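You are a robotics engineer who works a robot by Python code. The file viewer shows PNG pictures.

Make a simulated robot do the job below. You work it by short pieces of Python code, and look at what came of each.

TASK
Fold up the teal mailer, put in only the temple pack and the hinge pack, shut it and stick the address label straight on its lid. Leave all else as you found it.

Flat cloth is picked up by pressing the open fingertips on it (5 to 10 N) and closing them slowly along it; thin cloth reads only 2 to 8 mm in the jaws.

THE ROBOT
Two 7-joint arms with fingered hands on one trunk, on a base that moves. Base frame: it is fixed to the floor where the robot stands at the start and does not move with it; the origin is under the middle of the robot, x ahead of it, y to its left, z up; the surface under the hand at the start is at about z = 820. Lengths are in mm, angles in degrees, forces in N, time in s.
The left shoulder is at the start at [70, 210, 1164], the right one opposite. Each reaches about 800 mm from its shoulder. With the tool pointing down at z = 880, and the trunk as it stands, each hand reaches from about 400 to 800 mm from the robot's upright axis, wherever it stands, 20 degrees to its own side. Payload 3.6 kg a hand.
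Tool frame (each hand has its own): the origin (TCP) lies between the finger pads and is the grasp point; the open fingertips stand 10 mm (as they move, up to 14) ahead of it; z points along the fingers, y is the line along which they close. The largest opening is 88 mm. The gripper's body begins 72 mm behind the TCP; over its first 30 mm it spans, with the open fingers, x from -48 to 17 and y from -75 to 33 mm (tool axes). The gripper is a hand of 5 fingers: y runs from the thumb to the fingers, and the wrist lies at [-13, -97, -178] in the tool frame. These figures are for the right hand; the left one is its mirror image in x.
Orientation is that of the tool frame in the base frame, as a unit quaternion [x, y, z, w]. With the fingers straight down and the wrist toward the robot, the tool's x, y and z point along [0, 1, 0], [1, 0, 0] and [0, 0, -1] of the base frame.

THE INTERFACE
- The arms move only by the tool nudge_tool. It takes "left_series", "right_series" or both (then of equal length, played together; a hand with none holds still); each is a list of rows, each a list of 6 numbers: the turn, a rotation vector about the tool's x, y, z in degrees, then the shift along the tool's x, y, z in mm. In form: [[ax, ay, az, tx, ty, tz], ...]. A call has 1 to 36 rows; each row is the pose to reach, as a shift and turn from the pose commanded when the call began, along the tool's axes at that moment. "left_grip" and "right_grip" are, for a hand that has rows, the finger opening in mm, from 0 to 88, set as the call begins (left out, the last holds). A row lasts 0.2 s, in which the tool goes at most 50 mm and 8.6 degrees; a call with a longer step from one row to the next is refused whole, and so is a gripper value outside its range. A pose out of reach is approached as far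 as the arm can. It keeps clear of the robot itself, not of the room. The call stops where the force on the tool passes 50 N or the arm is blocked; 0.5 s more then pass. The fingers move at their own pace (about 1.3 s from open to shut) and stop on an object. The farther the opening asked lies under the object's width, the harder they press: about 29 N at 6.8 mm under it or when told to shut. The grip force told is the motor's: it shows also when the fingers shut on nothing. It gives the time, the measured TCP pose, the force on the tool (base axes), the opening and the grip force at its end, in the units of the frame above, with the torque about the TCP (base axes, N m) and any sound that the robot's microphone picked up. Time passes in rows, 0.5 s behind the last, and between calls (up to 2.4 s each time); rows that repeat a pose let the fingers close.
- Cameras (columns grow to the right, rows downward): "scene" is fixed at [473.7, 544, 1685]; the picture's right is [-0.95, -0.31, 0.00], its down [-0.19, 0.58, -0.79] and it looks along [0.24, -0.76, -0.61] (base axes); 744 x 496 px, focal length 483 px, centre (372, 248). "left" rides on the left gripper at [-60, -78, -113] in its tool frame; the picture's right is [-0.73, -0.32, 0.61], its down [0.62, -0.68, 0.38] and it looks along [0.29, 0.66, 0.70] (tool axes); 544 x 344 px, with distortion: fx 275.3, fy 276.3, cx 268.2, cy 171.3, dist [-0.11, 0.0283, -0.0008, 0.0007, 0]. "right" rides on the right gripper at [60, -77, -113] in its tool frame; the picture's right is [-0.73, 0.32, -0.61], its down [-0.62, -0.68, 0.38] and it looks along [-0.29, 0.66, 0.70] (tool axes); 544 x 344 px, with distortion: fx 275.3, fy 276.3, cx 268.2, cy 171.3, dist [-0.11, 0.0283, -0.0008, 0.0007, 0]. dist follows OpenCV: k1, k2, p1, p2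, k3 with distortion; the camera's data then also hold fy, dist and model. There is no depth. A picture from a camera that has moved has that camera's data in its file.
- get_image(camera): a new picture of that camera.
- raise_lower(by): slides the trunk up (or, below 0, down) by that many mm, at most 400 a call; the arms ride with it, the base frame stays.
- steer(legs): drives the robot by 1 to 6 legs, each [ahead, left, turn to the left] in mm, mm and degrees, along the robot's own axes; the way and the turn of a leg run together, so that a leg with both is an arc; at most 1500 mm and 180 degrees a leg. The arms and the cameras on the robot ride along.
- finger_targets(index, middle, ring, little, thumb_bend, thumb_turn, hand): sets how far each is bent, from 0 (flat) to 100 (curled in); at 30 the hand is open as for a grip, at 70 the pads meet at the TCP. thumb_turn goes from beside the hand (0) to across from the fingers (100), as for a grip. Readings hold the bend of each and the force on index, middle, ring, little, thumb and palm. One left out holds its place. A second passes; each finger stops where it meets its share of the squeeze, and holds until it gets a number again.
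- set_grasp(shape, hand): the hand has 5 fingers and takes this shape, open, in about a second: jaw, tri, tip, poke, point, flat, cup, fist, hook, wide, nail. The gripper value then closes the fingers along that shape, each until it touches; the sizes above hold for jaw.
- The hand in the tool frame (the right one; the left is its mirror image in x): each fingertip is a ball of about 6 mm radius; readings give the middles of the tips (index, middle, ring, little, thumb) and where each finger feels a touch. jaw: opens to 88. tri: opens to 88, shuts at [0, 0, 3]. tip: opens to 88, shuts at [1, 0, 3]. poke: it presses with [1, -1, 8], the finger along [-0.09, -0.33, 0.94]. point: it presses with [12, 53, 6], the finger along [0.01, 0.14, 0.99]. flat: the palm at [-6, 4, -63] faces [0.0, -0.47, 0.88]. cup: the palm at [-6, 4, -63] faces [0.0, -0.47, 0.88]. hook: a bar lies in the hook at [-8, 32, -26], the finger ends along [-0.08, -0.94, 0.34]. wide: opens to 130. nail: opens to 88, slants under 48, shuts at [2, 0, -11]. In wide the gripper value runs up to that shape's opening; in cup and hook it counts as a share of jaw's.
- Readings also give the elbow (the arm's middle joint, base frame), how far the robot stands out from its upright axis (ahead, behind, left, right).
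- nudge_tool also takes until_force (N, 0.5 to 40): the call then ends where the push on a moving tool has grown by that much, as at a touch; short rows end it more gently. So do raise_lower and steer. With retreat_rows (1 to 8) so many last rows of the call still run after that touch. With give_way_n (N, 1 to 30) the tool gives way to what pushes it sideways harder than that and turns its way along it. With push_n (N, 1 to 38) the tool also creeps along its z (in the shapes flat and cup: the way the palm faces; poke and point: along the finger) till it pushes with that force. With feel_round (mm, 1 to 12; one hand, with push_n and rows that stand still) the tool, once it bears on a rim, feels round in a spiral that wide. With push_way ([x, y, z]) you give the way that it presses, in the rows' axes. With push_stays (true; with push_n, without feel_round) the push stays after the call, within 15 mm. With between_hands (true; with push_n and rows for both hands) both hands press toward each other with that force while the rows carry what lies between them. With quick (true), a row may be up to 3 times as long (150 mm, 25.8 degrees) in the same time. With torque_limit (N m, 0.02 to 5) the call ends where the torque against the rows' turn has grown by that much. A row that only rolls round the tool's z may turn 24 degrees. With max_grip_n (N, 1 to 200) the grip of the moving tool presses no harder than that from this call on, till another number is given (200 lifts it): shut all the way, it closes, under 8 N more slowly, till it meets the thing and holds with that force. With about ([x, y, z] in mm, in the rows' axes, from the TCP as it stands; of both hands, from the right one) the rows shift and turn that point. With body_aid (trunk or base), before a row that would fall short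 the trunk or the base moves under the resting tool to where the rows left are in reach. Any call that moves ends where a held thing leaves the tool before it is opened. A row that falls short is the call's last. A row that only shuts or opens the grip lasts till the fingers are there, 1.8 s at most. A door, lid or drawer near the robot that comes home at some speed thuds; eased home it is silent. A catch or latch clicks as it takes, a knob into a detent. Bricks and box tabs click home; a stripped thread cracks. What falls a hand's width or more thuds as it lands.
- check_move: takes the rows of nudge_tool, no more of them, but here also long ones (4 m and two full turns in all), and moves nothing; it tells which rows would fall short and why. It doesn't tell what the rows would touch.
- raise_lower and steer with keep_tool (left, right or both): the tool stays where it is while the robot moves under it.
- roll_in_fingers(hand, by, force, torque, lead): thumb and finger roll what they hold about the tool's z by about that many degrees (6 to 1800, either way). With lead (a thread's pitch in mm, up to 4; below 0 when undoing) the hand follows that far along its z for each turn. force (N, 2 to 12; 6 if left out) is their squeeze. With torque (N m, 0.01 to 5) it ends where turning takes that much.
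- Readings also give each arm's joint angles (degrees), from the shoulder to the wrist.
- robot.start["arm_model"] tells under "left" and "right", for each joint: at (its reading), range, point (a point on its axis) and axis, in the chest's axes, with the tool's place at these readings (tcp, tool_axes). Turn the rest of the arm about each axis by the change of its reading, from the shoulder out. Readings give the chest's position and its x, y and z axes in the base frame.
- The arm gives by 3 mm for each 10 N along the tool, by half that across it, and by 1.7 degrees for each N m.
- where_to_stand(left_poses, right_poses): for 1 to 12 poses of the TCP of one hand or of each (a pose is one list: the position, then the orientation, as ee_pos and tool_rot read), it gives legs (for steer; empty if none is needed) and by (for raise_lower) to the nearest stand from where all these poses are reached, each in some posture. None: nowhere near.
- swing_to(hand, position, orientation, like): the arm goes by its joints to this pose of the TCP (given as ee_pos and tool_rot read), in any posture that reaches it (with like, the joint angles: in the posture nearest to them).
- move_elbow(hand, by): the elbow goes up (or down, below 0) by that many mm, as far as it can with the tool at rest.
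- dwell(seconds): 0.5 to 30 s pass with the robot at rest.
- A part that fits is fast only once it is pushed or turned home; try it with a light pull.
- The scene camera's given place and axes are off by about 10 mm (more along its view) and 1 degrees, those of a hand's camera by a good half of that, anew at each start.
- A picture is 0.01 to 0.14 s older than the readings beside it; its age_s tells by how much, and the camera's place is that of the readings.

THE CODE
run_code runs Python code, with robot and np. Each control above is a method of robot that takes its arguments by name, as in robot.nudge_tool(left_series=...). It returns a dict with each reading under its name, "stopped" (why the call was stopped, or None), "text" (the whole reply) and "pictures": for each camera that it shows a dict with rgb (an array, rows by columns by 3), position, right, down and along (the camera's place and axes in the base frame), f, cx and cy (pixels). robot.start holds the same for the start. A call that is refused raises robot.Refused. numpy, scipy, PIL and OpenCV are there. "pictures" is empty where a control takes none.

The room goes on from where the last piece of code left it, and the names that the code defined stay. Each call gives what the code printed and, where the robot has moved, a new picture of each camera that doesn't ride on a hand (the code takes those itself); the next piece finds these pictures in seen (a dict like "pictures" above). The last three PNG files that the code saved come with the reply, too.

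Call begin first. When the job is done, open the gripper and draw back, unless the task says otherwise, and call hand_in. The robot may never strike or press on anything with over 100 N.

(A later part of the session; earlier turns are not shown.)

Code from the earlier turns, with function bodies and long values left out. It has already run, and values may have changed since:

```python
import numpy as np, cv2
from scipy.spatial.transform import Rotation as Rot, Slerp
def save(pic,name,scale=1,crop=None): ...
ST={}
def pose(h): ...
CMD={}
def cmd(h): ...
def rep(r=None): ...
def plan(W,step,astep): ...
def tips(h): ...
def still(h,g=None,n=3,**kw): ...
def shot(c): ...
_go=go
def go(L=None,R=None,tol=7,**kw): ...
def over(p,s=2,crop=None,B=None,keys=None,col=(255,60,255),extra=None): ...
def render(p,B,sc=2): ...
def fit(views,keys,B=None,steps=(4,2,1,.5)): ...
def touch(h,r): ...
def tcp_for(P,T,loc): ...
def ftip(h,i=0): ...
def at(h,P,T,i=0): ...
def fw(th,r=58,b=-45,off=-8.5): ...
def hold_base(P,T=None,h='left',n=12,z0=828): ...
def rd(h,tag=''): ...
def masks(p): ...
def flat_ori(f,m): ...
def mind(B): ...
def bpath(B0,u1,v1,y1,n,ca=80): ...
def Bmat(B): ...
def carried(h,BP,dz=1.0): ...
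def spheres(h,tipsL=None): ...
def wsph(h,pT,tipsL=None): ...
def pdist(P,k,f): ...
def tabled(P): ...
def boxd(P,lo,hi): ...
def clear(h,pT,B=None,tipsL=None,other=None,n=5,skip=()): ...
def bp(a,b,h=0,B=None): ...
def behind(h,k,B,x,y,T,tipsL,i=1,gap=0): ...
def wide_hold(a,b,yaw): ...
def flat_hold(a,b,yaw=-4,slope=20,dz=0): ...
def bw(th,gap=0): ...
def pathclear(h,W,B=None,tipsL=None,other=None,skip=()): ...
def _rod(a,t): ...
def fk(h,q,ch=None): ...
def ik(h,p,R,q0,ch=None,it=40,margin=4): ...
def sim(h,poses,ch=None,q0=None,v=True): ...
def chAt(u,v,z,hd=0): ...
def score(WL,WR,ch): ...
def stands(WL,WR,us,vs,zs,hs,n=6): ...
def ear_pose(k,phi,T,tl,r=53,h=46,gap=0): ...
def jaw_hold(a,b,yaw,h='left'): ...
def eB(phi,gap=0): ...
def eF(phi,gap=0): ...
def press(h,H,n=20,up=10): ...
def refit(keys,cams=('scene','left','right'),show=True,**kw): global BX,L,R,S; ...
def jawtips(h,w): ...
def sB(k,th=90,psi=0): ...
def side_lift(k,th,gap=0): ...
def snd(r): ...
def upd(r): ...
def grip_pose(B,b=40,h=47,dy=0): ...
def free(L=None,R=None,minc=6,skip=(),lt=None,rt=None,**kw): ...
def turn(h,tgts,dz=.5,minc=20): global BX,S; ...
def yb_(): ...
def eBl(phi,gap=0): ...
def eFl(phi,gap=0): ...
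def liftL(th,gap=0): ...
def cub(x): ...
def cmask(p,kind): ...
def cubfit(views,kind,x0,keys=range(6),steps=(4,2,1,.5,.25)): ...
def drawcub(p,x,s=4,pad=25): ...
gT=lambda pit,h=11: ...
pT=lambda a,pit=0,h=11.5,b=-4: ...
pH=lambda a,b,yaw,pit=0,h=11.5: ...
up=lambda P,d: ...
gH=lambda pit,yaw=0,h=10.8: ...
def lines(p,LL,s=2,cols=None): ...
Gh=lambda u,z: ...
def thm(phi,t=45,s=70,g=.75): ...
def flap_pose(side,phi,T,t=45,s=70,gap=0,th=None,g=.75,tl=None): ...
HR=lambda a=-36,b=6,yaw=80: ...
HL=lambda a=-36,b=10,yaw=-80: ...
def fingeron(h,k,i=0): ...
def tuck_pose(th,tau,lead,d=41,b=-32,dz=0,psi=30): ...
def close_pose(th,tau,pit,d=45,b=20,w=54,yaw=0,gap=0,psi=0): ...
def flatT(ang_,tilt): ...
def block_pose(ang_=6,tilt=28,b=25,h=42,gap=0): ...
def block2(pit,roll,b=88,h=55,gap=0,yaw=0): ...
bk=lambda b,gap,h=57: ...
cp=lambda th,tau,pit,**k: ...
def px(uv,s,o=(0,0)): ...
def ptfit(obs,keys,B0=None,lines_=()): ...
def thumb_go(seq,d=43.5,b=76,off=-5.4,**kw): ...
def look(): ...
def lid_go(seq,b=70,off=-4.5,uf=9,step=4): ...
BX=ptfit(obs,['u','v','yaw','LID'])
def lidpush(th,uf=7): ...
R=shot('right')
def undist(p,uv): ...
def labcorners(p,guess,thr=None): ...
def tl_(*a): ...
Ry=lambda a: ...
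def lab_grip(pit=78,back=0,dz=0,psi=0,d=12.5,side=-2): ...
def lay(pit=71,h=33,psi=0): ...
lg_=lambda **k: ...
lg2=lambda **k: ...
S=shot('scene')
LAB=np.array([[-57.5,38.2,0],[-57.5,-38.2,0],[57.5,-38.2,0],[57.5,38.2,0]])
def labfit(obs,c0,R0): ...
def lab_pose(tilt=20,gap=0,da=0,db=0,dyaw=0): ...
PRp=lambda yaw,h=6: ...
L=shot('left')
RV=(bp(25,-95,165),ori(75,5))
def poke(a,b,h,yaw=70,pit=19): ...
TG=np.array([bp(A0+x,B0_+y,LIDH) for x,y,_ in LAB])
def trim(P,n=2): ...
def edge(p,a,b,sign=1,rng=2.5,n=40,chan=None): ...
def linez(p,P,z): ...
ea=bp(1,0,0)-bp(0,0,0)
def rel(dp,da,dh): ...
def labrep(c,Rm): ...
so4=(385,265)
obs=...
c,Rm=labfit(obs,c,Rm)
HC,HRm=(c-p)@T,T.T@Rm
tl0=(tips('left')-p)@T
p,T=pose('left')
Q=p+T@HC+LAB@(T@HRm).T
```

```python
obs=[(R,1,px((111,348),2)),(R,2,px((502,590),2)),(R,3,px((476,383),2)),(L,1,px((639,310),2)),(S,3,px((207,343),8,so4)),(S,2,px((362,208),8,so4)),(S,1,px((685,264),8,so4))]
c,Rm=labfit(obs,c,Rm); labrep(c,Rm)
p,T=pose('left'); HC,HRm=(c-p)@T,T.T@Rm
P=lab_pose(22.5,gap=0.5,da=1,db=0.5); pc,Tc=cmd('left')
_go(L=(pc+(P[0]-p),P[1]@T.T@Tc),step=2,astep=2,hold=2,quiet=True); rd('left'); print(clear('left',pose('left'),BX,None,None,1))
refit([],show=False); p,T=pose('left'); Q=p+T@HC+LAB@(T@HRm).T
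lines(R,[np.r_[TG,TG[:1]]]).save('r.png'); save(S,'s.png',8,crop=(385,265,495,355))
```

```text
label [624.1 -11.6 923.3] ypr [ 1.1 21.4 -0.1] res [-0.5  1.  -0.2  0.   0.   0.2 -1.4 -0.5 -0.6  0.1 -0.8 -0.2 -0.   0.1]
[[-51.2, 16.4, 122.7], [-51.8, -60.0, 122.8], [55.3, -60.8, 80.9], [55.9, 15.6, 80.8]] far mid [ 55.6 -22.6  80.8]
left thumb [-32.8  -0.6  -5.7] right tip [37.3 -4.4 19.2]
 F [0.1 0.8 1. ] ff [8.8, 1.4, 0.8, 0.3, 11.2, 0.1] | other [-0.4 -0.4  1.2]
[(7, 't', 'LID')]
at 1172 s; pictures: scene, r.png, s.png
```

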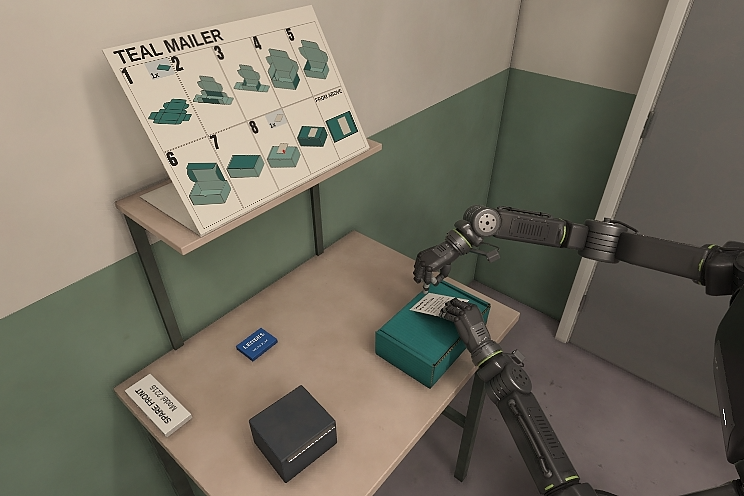

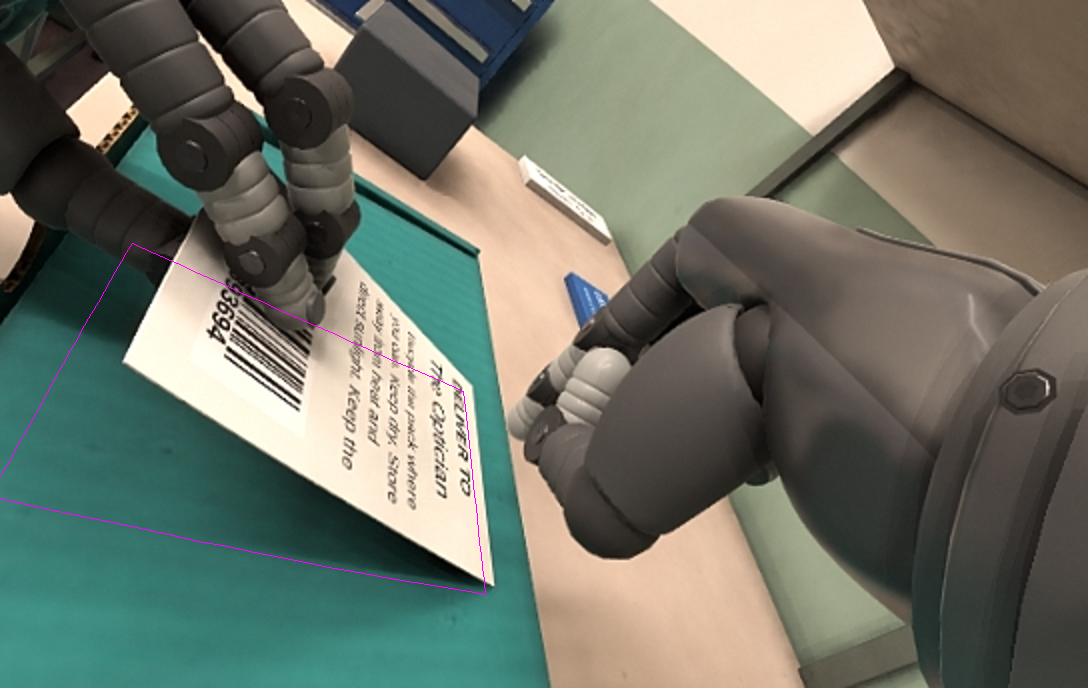

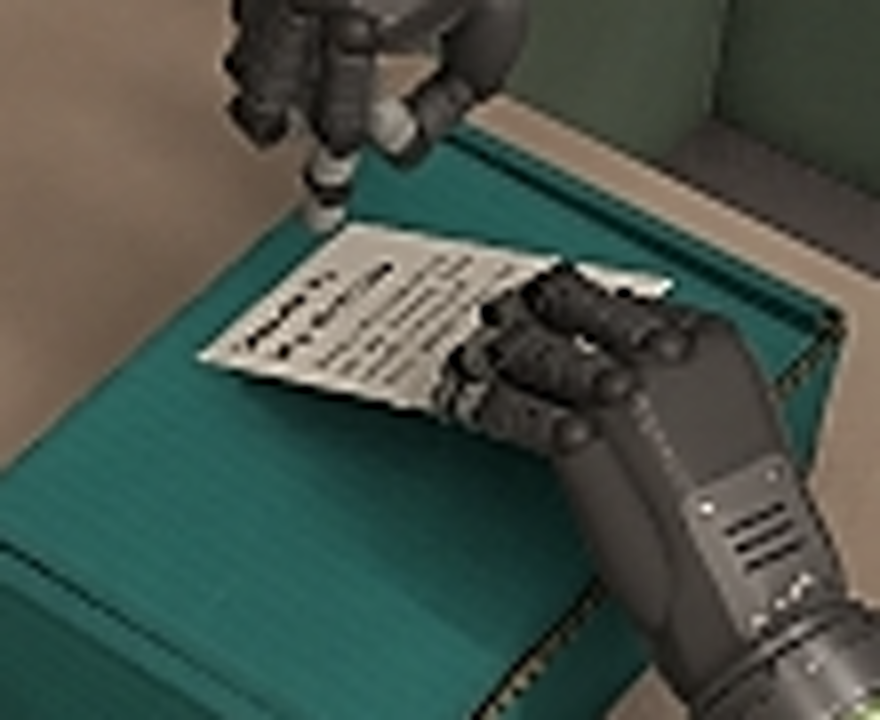

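```python
print('label far',linez(R,edge(R,px((473,395),2),px((492,575),2),chan=0),895.5),'lid back',linez(R,edge(R,px((481,262),2),px((504,410),2),chan=0,rng=3),895),linez(R,edge(R,px((516,480),2),px((548,680),2),chan=0,rng=3),895))
go(R=poke(48.5,-20,92),step=7,hold=1,quiet=True)
r=_go(R=poke(48.5,-20,76),step=1.5,until_force=2,quiet=True); rd('right'); print((tips('right')[0]-bp(0,0,0)).round(1))
for i in range(3):
    if ST['right_finger forces'][0]>=2.0: break
    pr,Tr=cmd('right'); _go(R=(pr+[0,0,-0.9],Tr),step=1,hold=1,quiet=True); rd('right')
print((tips('right')[0]-bp(0,0,0)).round(1))
Ra=shot('right'); save(Ra,'b.png',2)
if ST['right_finger forces'][0]>=1.5:
    pl,Tl=cmd('left'); y=Tl[:,1]
    W=[(pl+2*y,Tl),(pl+4*y,Tl),(pl+4*y-8*ea,Tl),(pl+4*y-18*ea,Tl),(pl+3*y-28*ea,Tl),(pl+2*y-38*ea,Tl),(pl+2*y-50*ea,Tl),(pl+10*y-65*ea,Tl)]
    r=_go(L=W,lg=14,step=20,hold=1,quiet=True); rep()
refit([],show=False); lines(R,[np.r_[TG,TG[:1]]]).save('r.png'); save(S,'s.png',8,crop=(385,265,495,355))
```

```text
label far (0.94, array([ 60.2, -19.2,  74. ])) lid back (1.84, array([73.9, 62.1, 73.5])) (1.95, array([ 77.5, -48.8,  73.5]))
STOP: stopped in row 10 (right hand): the force on the tool changed by as much as was asked; the commanded pose now lies on the row's line, as far along as the tool got
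L p[592.8, -9.9, 929.8] o[-16.8, 72.4, 1.7] F[-0.7, -0.4, 0.7] w0.0 ff[8.5, 2.4, 0.7, 0.1, 11.4, 0.0] j[33, 12, -48, 89, 91, 14, -64]
R p[669.6, -10.8, 906.0] o[69.9, 19.3, 0.1] F[1.0, -0.1, 0.2] w0.0 ff[0.9, 0.0, 0.0, 0.0, 0.0, 0.0] j[67, 28, -55, 65, 88, -50, -31]
  | stopped in row 10 (right hand): the force on the tool changed by as much as was asked; the commanded pose now lies on the row's line, as far along as the tool got
 F [ 1.  -0.1  0.2] ff [0.9, 0.0, 0.0, 0.0, 0.0, 0.0] | other [-0.7 -0.4  0.7]
[ 46.8 -18.9  81.4]
 F [-0.1 -0.   2. ] ff [1.8, 0.0, 0.0, 0.0, 0.0, 0.1] | other [-1.1 -0.4 -0.1]
 F [0.  0.7 2.6] ff [2.1, 0.0, 0.0, 0.0, 0.0, 0.0] | other [-0.4  0.1 -0.3]
[ 47.6 -20.1  82.5]
L p[530.3, -11.5, 937.7] o[-16.8, 72.6, 1.6] F[-0.2, -0.4, 0.3] w13.6 ff[0.0, 0.0, 0.0, 0.0, 0.1, 0.0] j[27, 20, -51, 105, 111, 20, -84]
R p[671.2, -11.6, 906.2] o[69.9, 19.3, 0.1] F[-0.1, 0.7, -0.1] w0.0 ff[0.0, 0.1, 0.1, 0.1, 0.0, 0.1] j[67, 28, -55, 64, 88, -50, -32]
at 1180 s; pictures: scene, b.png, r.png, s.png
```

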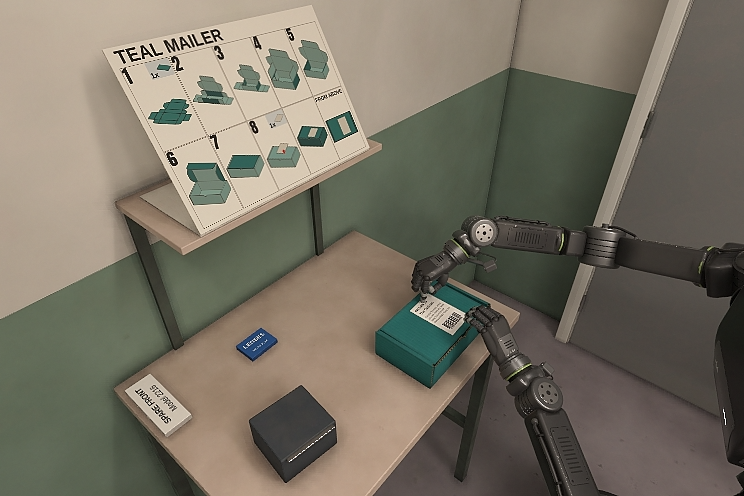

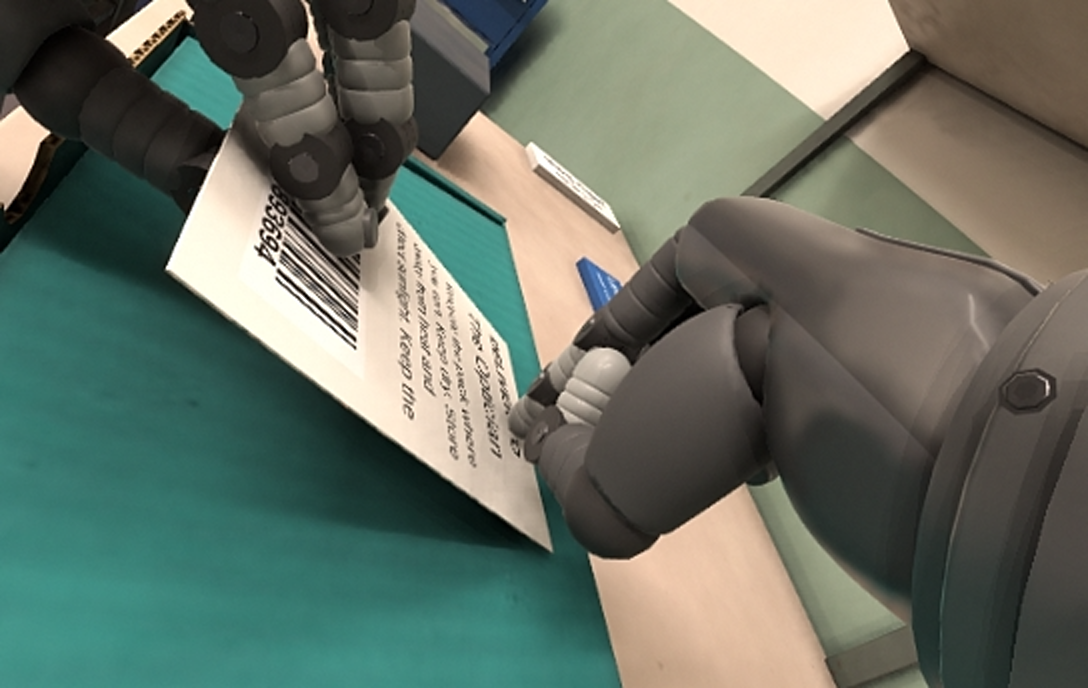

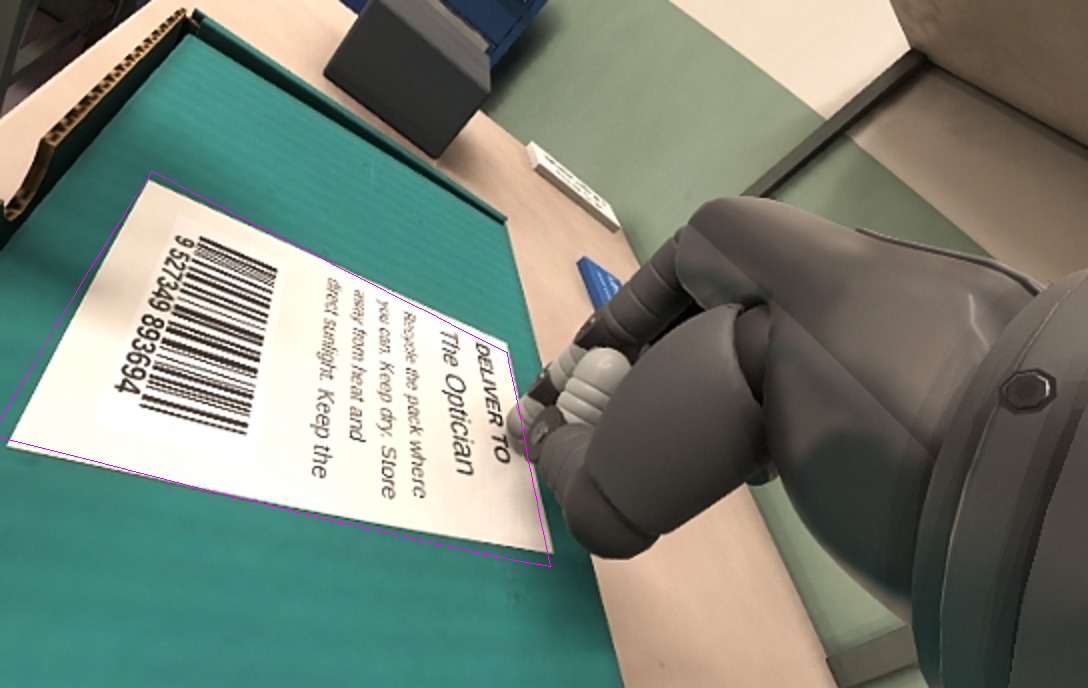

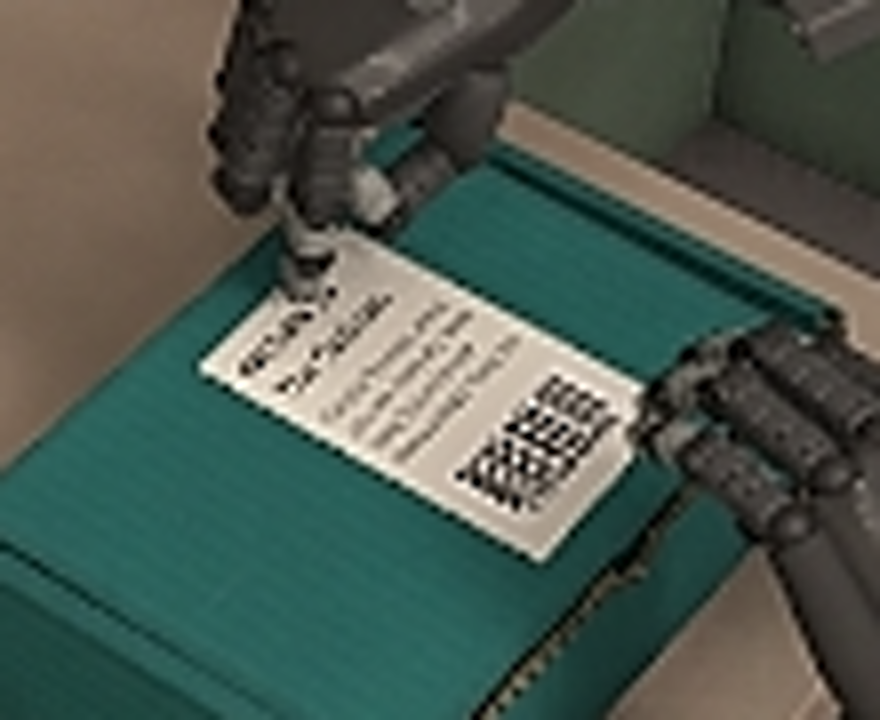

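```python
rep()
refit([],show=False)
save(lines(S,[np.vstack([TG,TG[:1]])]) if False else S,'s_lid.png',8,(385,265,495,355))
save(R,'r.png',2)
save(L,'l.png',2)
import inspect
```

```text
L p[530.3, -11.5, 937.7] o[-16.8, 72.6, 1.6] F[-0.2, -0.4, 0.3] w13.6 ff[0.0, 0.0, 0.0, 0.0, 0.1, 0.0] j[27, 20, -51, 105, 111, 20, -84]
R p[671.2, -11.6, 906.2] o[69.9, 19.3, 0.1] F[-0.1, 0.7, -0.1] w0.0 ff[0.0, 0.1, 0.1, 0.1, 0.0, 0.1] j[67, 28, -55, 64, 88, -50, -32]
go (L=None, R=None, step=30, astep=7, lg=None, rg=None, hold=0, quiet=False, **kw)
at 1180 s; pictures: s_lid.png, r.png, l.png
```

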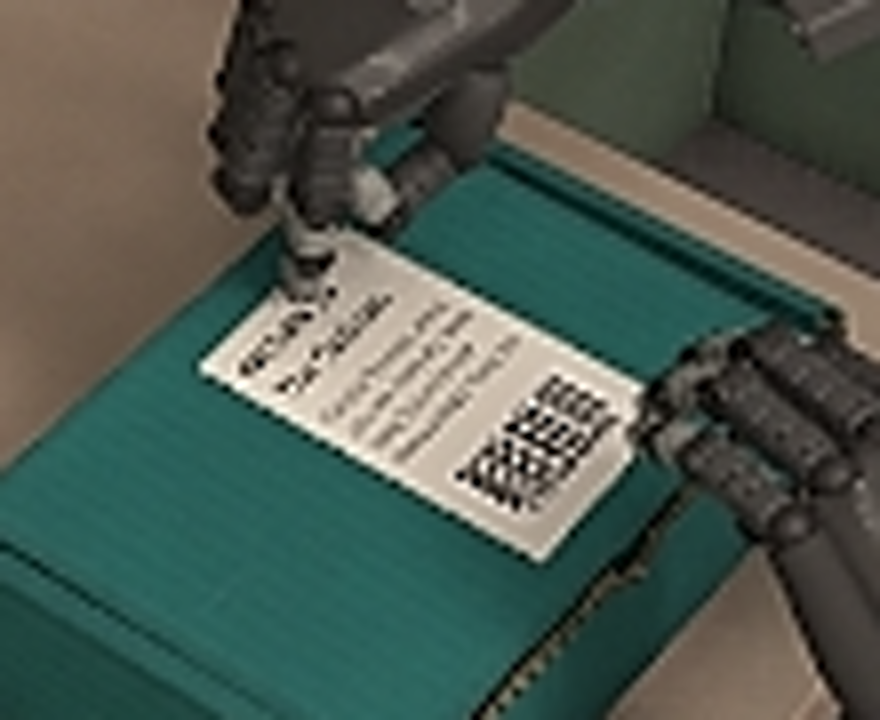

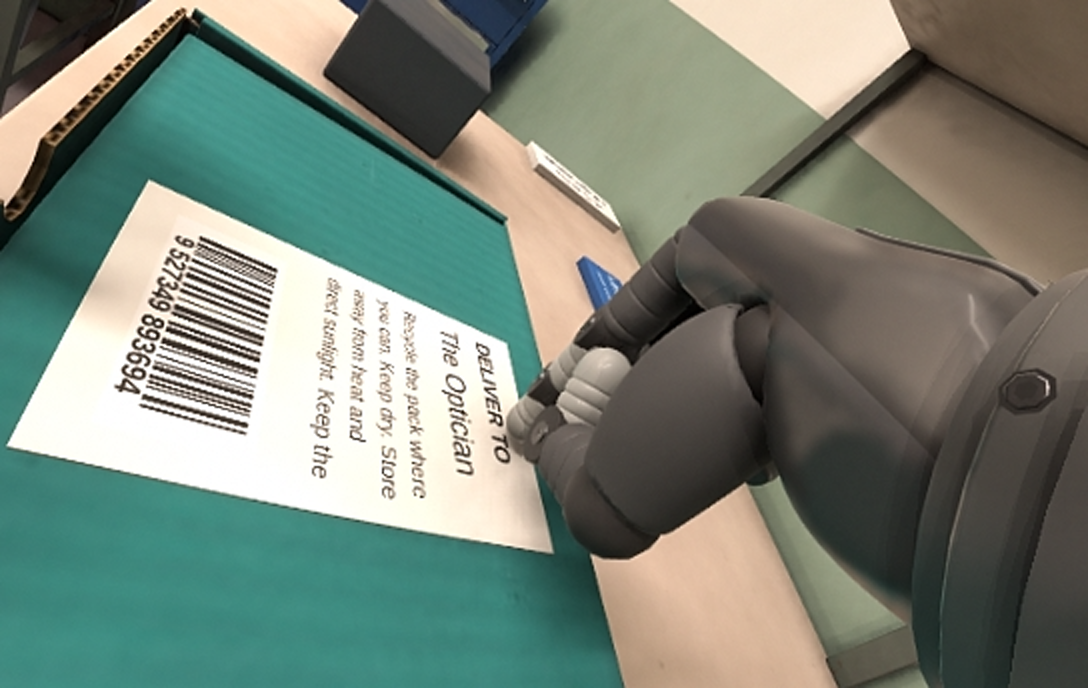

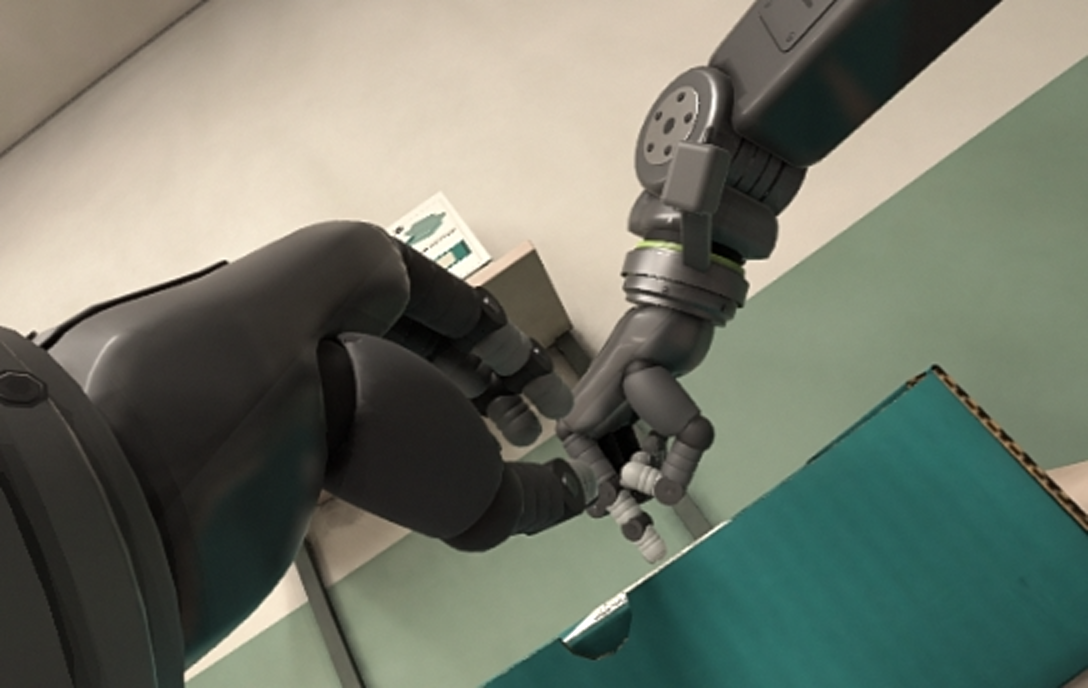

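```python
PL=pose('left'); PR=pose('right')
free(L=(PL[0]+np.array([-30,40,60.]),PL[1]),R=up(PR,40))
print(RV[0])
free(R=RV)
rep()
refit([],show=False)
TGc=np.vstack([TG,TG[:1]])
lines(R,[TGc]).save('r.png')
save(S,'s_lid.png',6,(370,250,510,400))
```

```text
free (6, 'right', 'iT', 'LID', [671.0, -12.0, 911.0])
[649.1 -83.8 986.5]
free (44, 'right', 'iT', 'LID', [670.0, -20.0, 949.0])
L p[500.0, 28.0, 999.2] o[-16.8, 72.6, 1.6] F[-0.0, -0.2, 0.0] w13.6 ff[0.0, 0.0, 0.0, 0.0, 0.1, 0.0] j[34, 34, -53, 119, 131, 27, -92]
R p[648.1, -85.7, 985.1] o[75.0, 4.6, -0.1] F[0.9, -0.4, 0.5] w0.0 ff[0.0, 0.1, 0.1, 0.1, 0.0, 0.0] j[79, 35, -58, 68, 91, -72, -28]
at 1182 s; pictures: scene, r.png, s_lid.png
```

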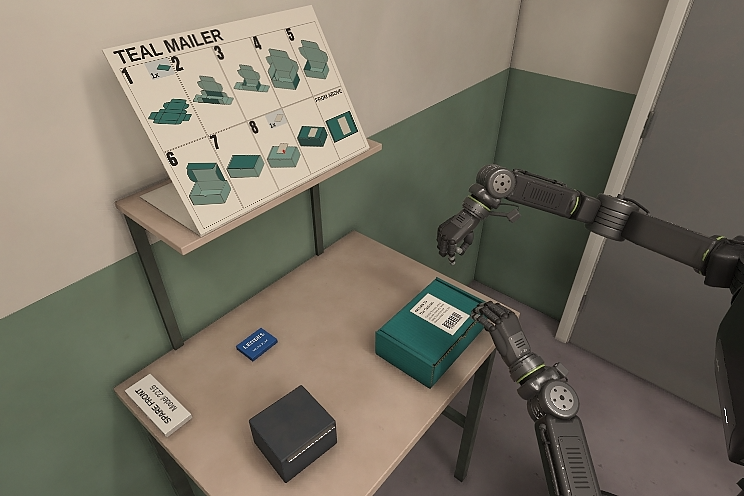

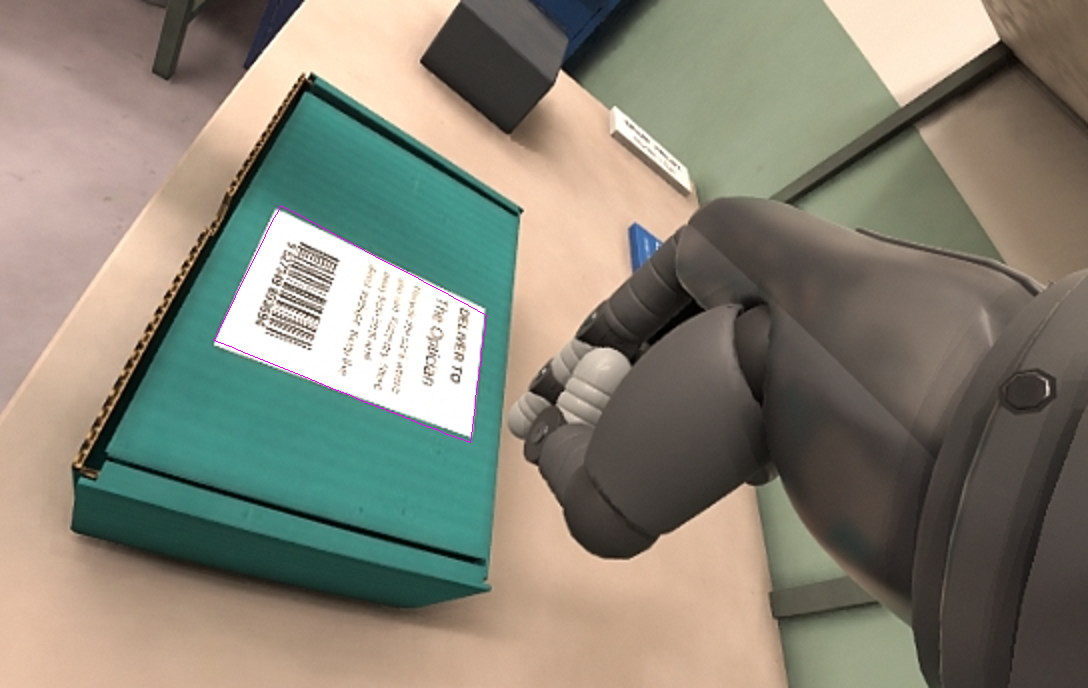

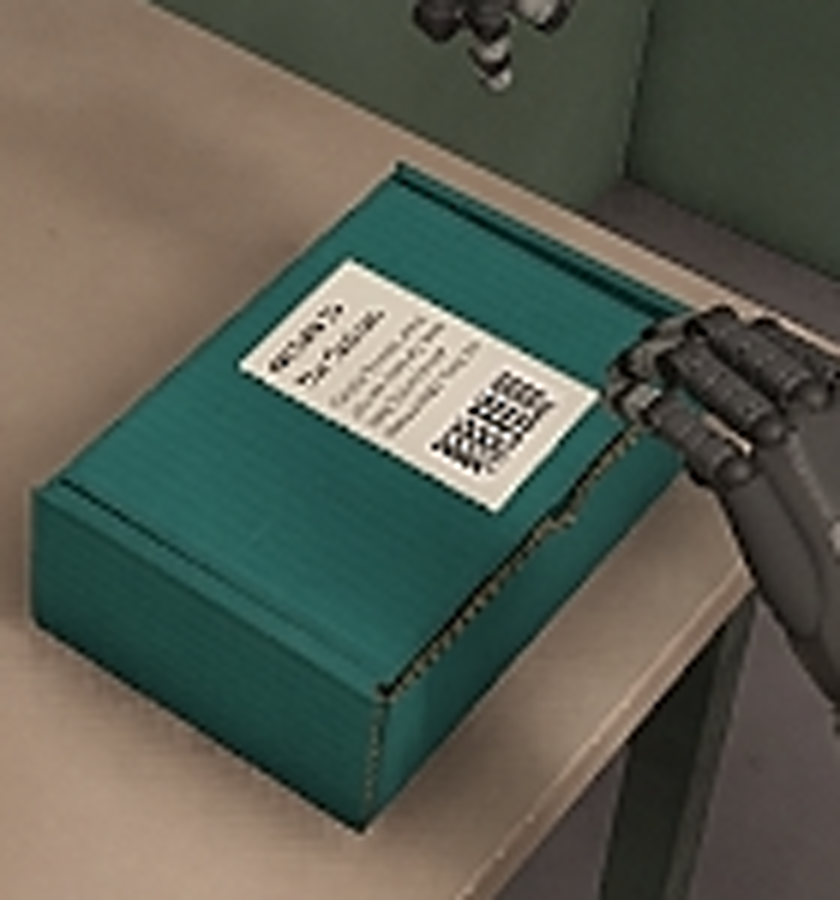

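```python
def seg(p,a,b,h,f=.12,s=2,rng=2.5,chan=0):
    a=np.array(a,float)/s-.25; b=np.array(b,float)/s-.25
    P=edge(p,a+(b-a)*f,b-(b-a)*f,rng=rng,chan=chan)
    return linez(p,P,821.5+h)
c=[(278,208),(486,310),(471,438),(214,345)]
for i in range(4): print('label',i,seg(R,c[i],c[(i+1)%4],73.5))
print('lid back',seg(R,(520,225),(488,555),73.5))
print('lid right',seg(R,(107,459),(478,560),73.5,chan=1,rng=1.5))
print('lid front',seg(R,(107,456),(310,92),72,chan=1))
print('left wall outer',seg(R,(315,75),(522,210),76))
print('right wall bottom',seg(R,(73,531),(400,606),-1.5))
off=np.array([370,250.])
def segS(a,b,h,**k):
    a=(np.array(a)+.5)/6-.5+off; b=(np.array(b)+.5)/6-.5+off
    P=edge(S,a+(b-a)*.12,b-(b-a)*.12,rng=1.5,chan=0); return linez(S,P,821.5+h)
c=[(349,259),(600,396),(497,512),(239,366)]
for i in range(4): print('S label',i,segS(c[i],c[(i+1)%4],73.5))
print('S back',segS((400,165),(35,492),75)); print('S left bottom',segS((33,622),(362,832),-1.5)); print('S front bottom',segS((362,832),(680,490),-1.5)); print('S right top',segS((402,163),(680,303),76))
```

```text
label 0 (4.79, array([-6.4, 17.2, 73.5]))
label 1 (2.89, array([ 56. , -19.4,  73.5]))
label 2 (4.0, array([ -4.1, -59. ,  73.5]))
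label 3 (3.11, array([-58.7, -27.8,  73.5]))
lid back (1.89, array([ 72.7, -17.6,  73.5]))
lid right (2.43, array([  -7.6, -110.6,   73.5]))
lid front (1.98, array([-71.6, -28.9,  72. ]))
left wall outer (1.92, array([ -9.6, 114.9,  76. ]))
right wall bottom (1.75, array([  -6. , -121.5,   -1.5]))
S label 0 (1.47, array([ -0.5, -58.5,  73.5]))
S label 1 (3.14, array([-59.1, -20.8,  73.5]))
S label 2 (1.82, array([-5.1, 18.2, 73.5]))
S label 3 (3.09, array([ 57.3, -18.3,  73.5]))
S back (1.86, array([72.2,  8.9, 75. ]))
S left bottom (1.92, array([ -5.9, 116.4,  -1.5]))
S front bottom (1.78, array([-75.7,   8.2,  -1.5]))
S right top (2.06, array([   9.4, -119.4,   76. ]))
at 1182 s; pictures: none, as the robot has not moved
```

```python
free(R=poke(-1,-21,110))
free(R=poke(-1,-21,86),minc=-5)
rep()
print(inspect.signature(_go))
r=_go(R=poke(-1,-21,70),step=1.5,until_force=5,quiet=True)
rep(); print(ST.get('stopped') if isinstance(ST,dict) else None)
print('tip',(tips('right')[0]-bp(0,0,0)).round(1))
refit([],show=False)
lines(R,[TGc]).save('r.png')
```

```text
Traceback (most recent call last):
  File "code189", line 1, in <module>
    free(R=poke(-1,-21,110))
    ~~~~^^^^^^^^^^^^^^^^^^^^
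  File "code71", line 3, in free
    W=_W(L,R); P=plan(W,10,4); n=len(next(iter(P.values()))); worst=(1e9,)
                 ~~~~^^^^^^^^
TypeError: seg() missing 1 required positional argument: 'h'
at 1182 s; pictures: none, as the robot has not moved
```

```python
segR=seg
import linecache,re
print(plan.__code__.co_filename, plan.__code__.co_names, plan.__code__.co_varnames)
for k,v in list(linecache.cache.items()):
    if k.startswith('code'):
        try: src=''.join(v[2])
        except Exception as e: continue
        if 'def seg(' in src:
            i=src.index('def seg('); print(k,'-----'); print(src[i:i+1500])
import gc,types
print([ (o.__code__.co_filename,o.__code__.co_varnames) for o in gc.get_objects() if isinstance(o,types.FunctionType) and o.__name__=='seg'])
```

```text
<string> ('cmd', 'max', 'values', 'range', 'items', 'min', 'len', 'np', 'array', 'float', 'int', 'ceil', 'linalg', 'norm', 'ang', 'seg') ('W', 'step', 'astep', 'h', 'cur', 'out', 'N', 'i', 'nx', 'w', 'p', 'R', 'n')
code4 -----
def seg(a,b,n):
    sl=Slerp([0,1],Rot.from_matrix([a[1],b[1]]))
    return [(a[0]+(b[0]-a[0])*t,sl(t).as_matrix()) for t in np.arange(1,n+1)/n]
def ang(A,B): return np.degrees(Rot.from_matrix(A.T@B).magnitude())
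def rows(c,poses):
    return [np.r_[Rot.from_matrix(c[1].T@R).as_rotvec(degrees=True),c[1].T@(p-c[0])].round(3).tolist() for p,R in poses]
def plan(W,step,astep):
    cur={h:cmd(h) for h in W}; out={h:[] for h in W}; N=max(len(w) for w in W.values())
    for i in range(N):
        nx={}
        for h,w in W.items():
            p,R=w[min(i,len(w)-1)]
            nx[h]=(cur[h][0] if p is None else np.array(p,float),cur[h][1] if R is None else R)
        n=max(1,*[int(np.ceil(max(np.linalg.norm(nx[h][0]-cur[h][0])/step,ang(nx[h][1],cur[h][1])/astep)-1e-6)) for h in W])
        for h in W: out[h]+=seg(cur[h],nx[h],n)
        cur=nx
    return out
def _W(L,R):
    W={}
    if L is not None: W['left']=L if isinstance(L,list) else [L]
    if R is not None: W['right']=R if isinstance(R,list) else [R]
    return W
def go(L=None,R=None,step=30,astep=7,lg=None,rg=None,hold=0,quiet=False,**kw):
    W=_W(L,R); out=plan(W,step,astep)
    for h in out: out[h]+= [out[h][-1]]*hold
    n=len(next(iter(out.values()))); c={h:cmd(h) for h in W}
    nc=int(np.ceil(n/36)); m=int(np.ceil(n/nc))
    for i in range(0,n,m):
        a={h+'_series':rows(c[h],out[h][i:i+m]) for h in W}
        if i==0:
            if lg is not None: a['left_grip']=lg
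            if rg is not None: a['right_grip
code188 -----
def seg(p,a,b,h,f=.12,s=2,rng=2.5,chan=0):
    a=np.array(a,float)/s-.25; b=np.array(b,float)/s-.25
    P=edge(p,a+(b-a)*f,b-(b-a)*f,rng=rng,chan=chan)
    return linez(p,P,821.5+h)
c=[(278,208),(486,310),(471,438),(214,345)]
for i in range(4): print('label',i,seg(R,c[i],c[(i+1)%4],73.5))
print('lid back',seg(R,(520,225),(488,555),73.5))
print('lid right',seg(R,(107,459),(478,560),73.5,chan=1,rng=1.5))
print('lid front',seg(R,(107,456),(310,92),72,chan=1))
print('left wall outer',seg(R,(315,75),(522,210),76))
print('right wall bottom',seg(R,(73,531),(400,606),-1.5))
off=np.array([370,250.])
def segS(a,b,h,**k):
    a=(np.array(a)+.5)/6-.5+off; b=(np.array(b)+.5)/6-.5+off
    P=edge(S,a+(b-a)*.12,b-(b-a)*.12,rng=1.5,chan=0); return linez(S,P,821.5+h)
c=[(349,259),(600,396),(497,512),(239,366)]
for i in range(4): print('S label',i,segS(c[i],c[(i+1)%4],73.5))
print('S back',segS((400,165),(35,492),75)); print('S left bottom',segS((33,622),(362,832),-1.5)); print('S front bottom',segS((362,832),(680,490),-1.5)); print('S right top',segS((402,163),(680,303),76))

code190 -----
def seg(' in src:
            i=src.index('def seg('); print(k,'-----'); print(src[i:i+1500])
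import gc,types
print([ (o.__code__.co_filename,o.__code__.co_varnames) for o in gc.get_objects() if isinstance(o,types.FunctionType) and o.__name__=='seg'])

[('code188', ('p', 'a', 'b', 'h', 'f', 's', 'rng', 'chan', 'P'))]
at 1182 s; pictures: none, as the robot has not moved
```

```python
def seg(a,b,n):
    sl=Slerp([0,1],Rot.from_matrix([a[1],b[1]]))
    return [(a[0]+(b[0]-a[0])*t,sl(t).as_matrix()) for t in np.arange(1,n+1)/n]
import dis
def gl(co):
    s={i.argval for i in dis.get_instructions(co) if i.opname in('LOAD_GLOBAL','LOAD_NAME')}
    for k_ in co.co_consts:
        if isinstance(k_,types.CodeType): s|=gl(k_)
    return s
for n_,f_ in list(globals().items()):
    if isinstance(f_,types.FunctionType):
        u_=gl(f_.__code__)&{'off','c','PL','PR','i','k','v','src','f','re','gc','dis','gl','types','TGc','segS','segR'}
        if u_: print(n_,u_)
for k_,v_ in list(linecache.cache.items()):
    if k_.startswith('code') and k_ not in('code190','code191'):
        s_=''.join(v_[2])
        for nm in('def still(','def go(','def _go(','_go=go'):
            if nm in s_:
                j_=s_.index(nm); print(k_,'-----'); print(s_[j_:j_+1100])
print(plan({'right':[poke(-1,-21,110)]},30,7)['right'][-1][0])
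```

```text
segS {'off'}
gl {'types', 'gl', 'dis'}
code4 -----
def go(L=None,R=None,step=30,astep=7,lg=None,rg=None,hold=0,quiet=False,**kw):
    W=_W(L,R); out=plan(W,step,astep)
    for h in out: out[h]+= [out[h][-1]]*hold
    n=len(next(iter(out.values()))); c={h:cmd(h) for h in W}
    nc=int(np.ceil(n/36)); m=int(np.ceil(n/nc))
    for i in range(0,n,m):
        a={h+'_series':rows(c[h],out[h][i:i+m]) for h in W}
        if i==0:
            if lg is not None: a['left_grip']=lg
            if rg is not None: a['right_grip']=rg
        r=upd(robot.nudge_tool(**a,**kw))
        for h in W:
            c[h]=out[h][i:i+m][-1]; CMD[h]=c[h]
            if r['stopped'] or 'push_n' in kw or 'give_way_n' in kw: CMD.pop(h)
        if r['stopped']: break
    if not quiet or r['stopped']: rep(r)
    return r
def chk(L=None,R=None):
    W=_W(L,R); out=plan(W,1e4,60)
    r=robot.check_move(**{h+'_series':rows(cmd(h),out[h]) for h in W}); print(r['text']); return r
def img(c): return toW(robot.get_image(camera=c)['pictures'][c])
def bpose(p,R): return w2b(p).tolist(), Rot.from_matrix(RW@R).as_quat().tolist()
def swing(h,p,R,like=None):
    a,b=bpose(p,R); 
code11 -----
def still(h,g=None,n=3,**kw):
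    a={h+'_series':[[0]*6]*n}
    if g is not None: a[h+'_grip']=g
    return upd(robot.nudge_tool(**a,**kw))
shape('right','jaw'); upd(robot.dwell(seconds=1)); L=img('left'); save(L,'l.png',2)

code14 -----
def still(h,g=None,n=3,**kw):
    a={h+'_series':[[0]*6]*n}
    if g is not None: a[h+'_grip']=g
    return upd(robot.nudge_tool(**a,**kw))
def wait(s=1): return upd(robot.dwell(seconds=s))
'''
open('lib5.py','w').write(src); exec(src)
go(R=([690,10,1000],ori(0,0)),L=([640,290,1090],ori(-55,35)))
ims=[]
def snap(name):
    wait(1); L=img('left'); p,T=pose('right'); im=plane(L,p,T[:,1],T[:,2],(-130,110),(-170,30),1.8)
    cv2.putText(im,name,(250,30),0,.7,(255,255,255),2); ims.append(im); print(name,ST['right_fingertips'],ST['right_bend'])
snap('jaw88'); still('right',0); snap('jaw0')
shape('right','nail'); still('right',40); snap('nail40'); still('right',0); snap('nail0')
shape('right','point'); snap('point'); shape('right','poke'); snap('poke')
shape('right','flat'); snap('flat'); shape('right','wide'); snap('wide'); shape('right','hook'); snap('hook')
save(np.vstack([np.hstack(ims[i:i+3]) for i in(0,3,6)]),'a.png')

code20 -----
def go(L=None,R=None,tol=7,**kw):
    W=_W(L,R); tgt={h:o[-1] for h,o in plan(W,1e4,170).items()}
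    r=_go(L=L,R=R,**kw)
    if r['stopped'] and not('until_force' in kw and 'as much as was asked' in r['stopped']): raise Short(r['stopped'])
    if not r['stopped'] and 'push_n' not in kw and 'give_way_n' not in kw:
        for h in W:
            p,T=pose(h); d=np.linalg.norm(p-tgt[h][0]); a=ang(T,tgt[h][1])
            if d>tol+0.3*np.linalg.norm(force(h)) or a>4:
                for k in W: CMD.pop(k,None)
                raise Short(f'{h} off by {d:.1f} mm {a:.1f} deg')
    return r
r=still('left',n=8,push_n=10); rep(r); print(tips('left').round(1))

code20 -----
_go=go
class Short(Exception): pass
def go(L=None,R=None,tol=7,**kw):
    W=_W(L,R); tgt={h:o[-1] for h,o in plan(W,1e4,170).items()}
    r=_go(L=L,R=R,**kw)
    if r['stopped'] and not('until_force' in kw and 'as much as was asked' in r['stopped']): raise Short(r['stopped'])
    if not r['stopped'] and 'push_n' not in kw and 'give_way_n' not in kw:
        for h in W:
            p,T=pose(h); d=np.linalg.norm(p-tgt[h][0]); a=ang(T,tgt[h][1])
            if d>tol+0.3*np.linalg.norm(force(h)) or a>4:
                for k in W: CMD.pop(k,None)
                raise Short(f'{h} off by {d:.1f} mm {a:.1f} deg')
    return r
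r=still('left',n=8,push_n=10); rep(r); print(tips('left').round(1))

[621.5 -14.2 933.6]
at 1182 s; pictures: none, as the robot has not moved
```

```python
free(R=poke(-1,-21,110))
free(R=poke(-1,-21,86),minc=-5)
rep()
r=_go(R=poke(-1,-21,68),step=1.5,until_force=4,quiet=True)
print(r['stopped'])
rep()
print('tip',(tips('right')[0]-bp(0,0,0)).round(1))
refit([],show=False)
lines(R,[TGc]).save('r.png')
```

```text
free (29, 'right', 'iT', 'LID', [621.0, -14.0, 934.0])
free (5, 'right', 'iT', 'LID', [621.0, -14.0, 910.0])
L p[499.9, 28.1, 999.3] o[-16.8, 72.6, 1.6] F[0.5, 0.1, -0.5] w13.6 ff[0.1, 0.1, 0.0, 0.1, 0.0, 0.0] j[35, 34, -54, 119, 132, 27, -93]
R p[620.8, -14.5, 911.0] o[69.6, 19.1, 0.1] F[0.8, -0.1, 0.2] w0.0 ff[0.0, 0.0, 0.0, 0.0, 0.0, 0.1] j[65, 36, -59, 82, 82, -47, -17]
STOP: stopped in row 10 (right hand): the force on the tool changed by as much as was asked; the commanded pose now lies on the row's line, as far along as the tool got
L p[500.2, 28.1, 999.0] o[-16.8, 72.5, 1.7] F[0.2, -0.1, 0.1] w13.6 ff[0.1, 0.1, 0.0, 0.0, 0.0, 0.0] j[35, 34, -54, 119, 132, 27, -93]
R p[620.4, -12.8, 901.3] o[70.2, 18.9, 0.2] F[-0.1, -1.0, 0.6] w0.0 ff[0.6, 0.0, 0.0, 0.0, 0.1, 0.0] j[64, 35, -59, 81, 83, -46, -18]
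  | stopped in row 10 (right hand): the force on the tool changed by as much as was asked; the commanded pose now lies on the row's line, as far along as the tool got
stopped in row 10 (right hand): the force on the tool changed by as much as was asked; the commanded pose now lies on the row's line, as far along as the tool got
L p[500.2, 28.1, 999.0] o[-16.8, 72.5, 1.7] F[0.2, -0.1, 0.1] w13.6 ff[0.1, 0.1, 0.0, 0.0, 0.0, 0.0] j[35, 34, -54, 119, 132, 27, -93]
R p[620.4, -12.8, 901.3] o[70.2, 18.9, 0.2] F[-0.1, -1.0, 0.6] w0.0 ff[0.6, 0.0, 0.0, 0.0, 0.1, 0.0] j[64, 35, -59, 81, 83, -46, -18]
tip [ -1.6 -20.4  76.9]
at 1187 s; pictures: scene, r.png
```

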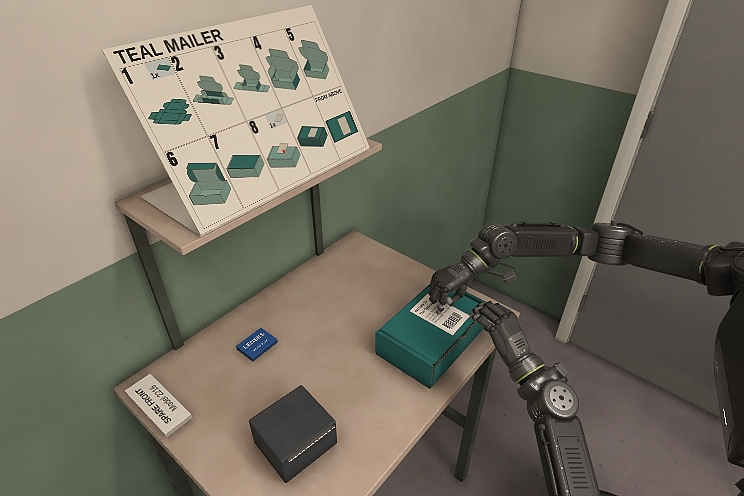

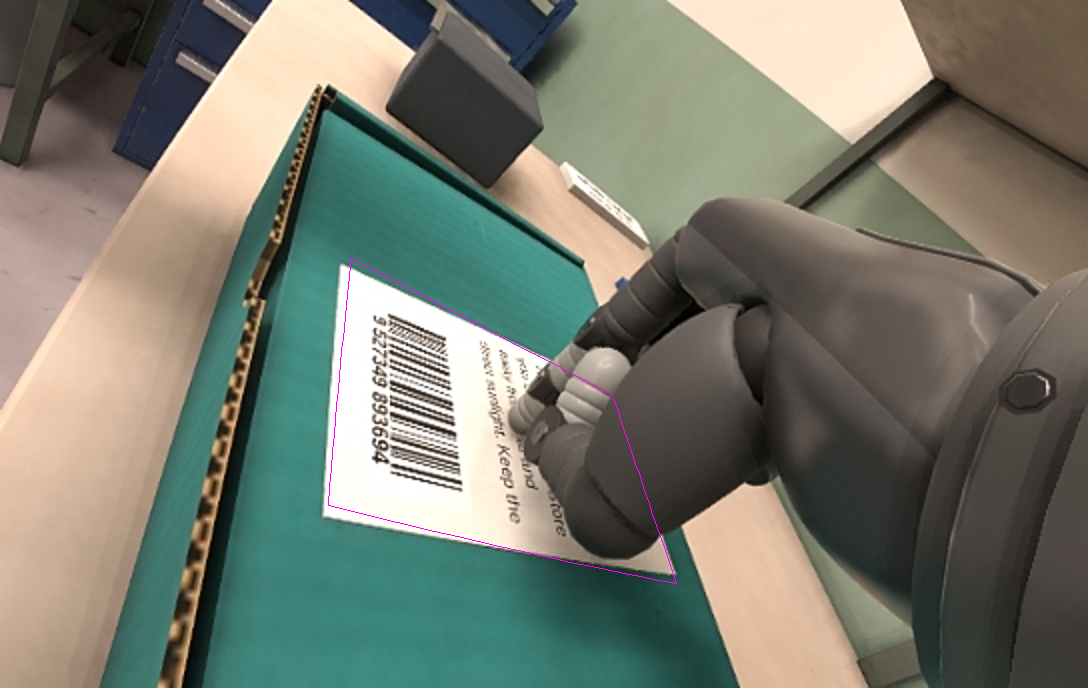

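```python
r=still('right',n=10,push_n=7); CMD.pop('right',None)
print(r['text'][:1500])
rep()
print('tip',(tips('right')[0]-bp(0,0,0)).round(1))
refit([],show=False)
lines(R,[TGc]).save('r.png')
```

```text
time: 1189.0
left_ee_pos: [467.8, -177.1, 999.5]
left_tool_rot: [0.736, 0.328, 0.257, 0.533]
left_force: [0.4, 0.8, -1.0]
left_mean force: [0.09, 0.02, -0.09]
left_moment: [-0.04, -0.01, -0.01]
left_gripper_width: 13.6
left_finger_force: 0.0
left_shape: jaw
left_bend: [64.0, 64.0, 63.0, 64.0, 64.0, 100.0]
left_finger forces: [0.1, 0.0, 0.0, 0.1, 0.0, 0.0]
left_fingertips: [[-4.6, 12.3, 2.7], [9.2, 12.7, 4.6], [23.7, 12.6, 0.1], [36.0, 15.8, -9.9], [0.0, -13.4, 2.5]]
left_joint angles: [35.4, 34.2, -54.1, 119.7, 132.4, 27.8, -93.1]
left_elbow: [209.4, 225.7, 888.1]
right_ee_pos: [562.5, -262.9, 902.5]
right_tool_rot: [0.369, 0.914, 0.157, 0.061]
right_force: [0.6, 2.1, 7.9]
right_mean force: [0.25, 0.87, 6.69]
right_moment: [0.06, 0.0, -0.03]
right_gripper_width: 0.0
right_finger_force: 0.1
right_shape: poke
right_bend: [72.0, 93.0, 95.0, 96.0, 100.0, 100.0]
right_finger forces: [7.4, 0.0, 0.1, 0.0, 0.0, 0.1]
right_fingertips: [[2.1, -1.2, 1.7], [-7.9, -2.8, -39.4], [-20.8, -5.7, -47.3], [-32.3, -6.6, -52.0], [6.3, -3.5, -34.4]]
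right_touch: [[3.9, 1.2, 9.2], -, -, -, -]
right_joint angles: [64.4, 35.5, -59.5, 81.5, 83.3, -46.3, -19.3]
right_elbow: [207.3, -511.0, 994.3]
right joints allow a turn about the tool's z of: [150.0, -60.0]
trunk travel left (down, up): [-633.0, 307.0]
robot x, y, heading: [-61.6, -112.3, -6.1]
stands out: [683.0, 267.0, 437.0, 446.0]
chest position: [-63.9, -111.9, 1096.5]
chest axes: [[0.9944, -0.1059, -0.0021], [0.1059, 0.9944, -0.0002], [0.0022, 
L p[499.4, 28.5, 999.5] o[-16.8, 72.6, 1.6] F[0.0, 0.9, -1.0] w13.6 ff[0.1, 0.0, 0.0, 0.1, 0.0, 0.0] j[35, 34, -54, 119, 132, 27, -93]
R p[620.8, -11.4, 902.5] o[70.1, 19.4, 0.2] F[-0.3, 2.2, 7.9] w0.0 ff[7.4, 0.0, 0.1, 0.0, 0.0, 0.1] j[64, 35, -59, 81, 83, -46, -19]
tip [ -2.8 -21.7  79. ]
at 1189 s; pictures: scene, r.png
```

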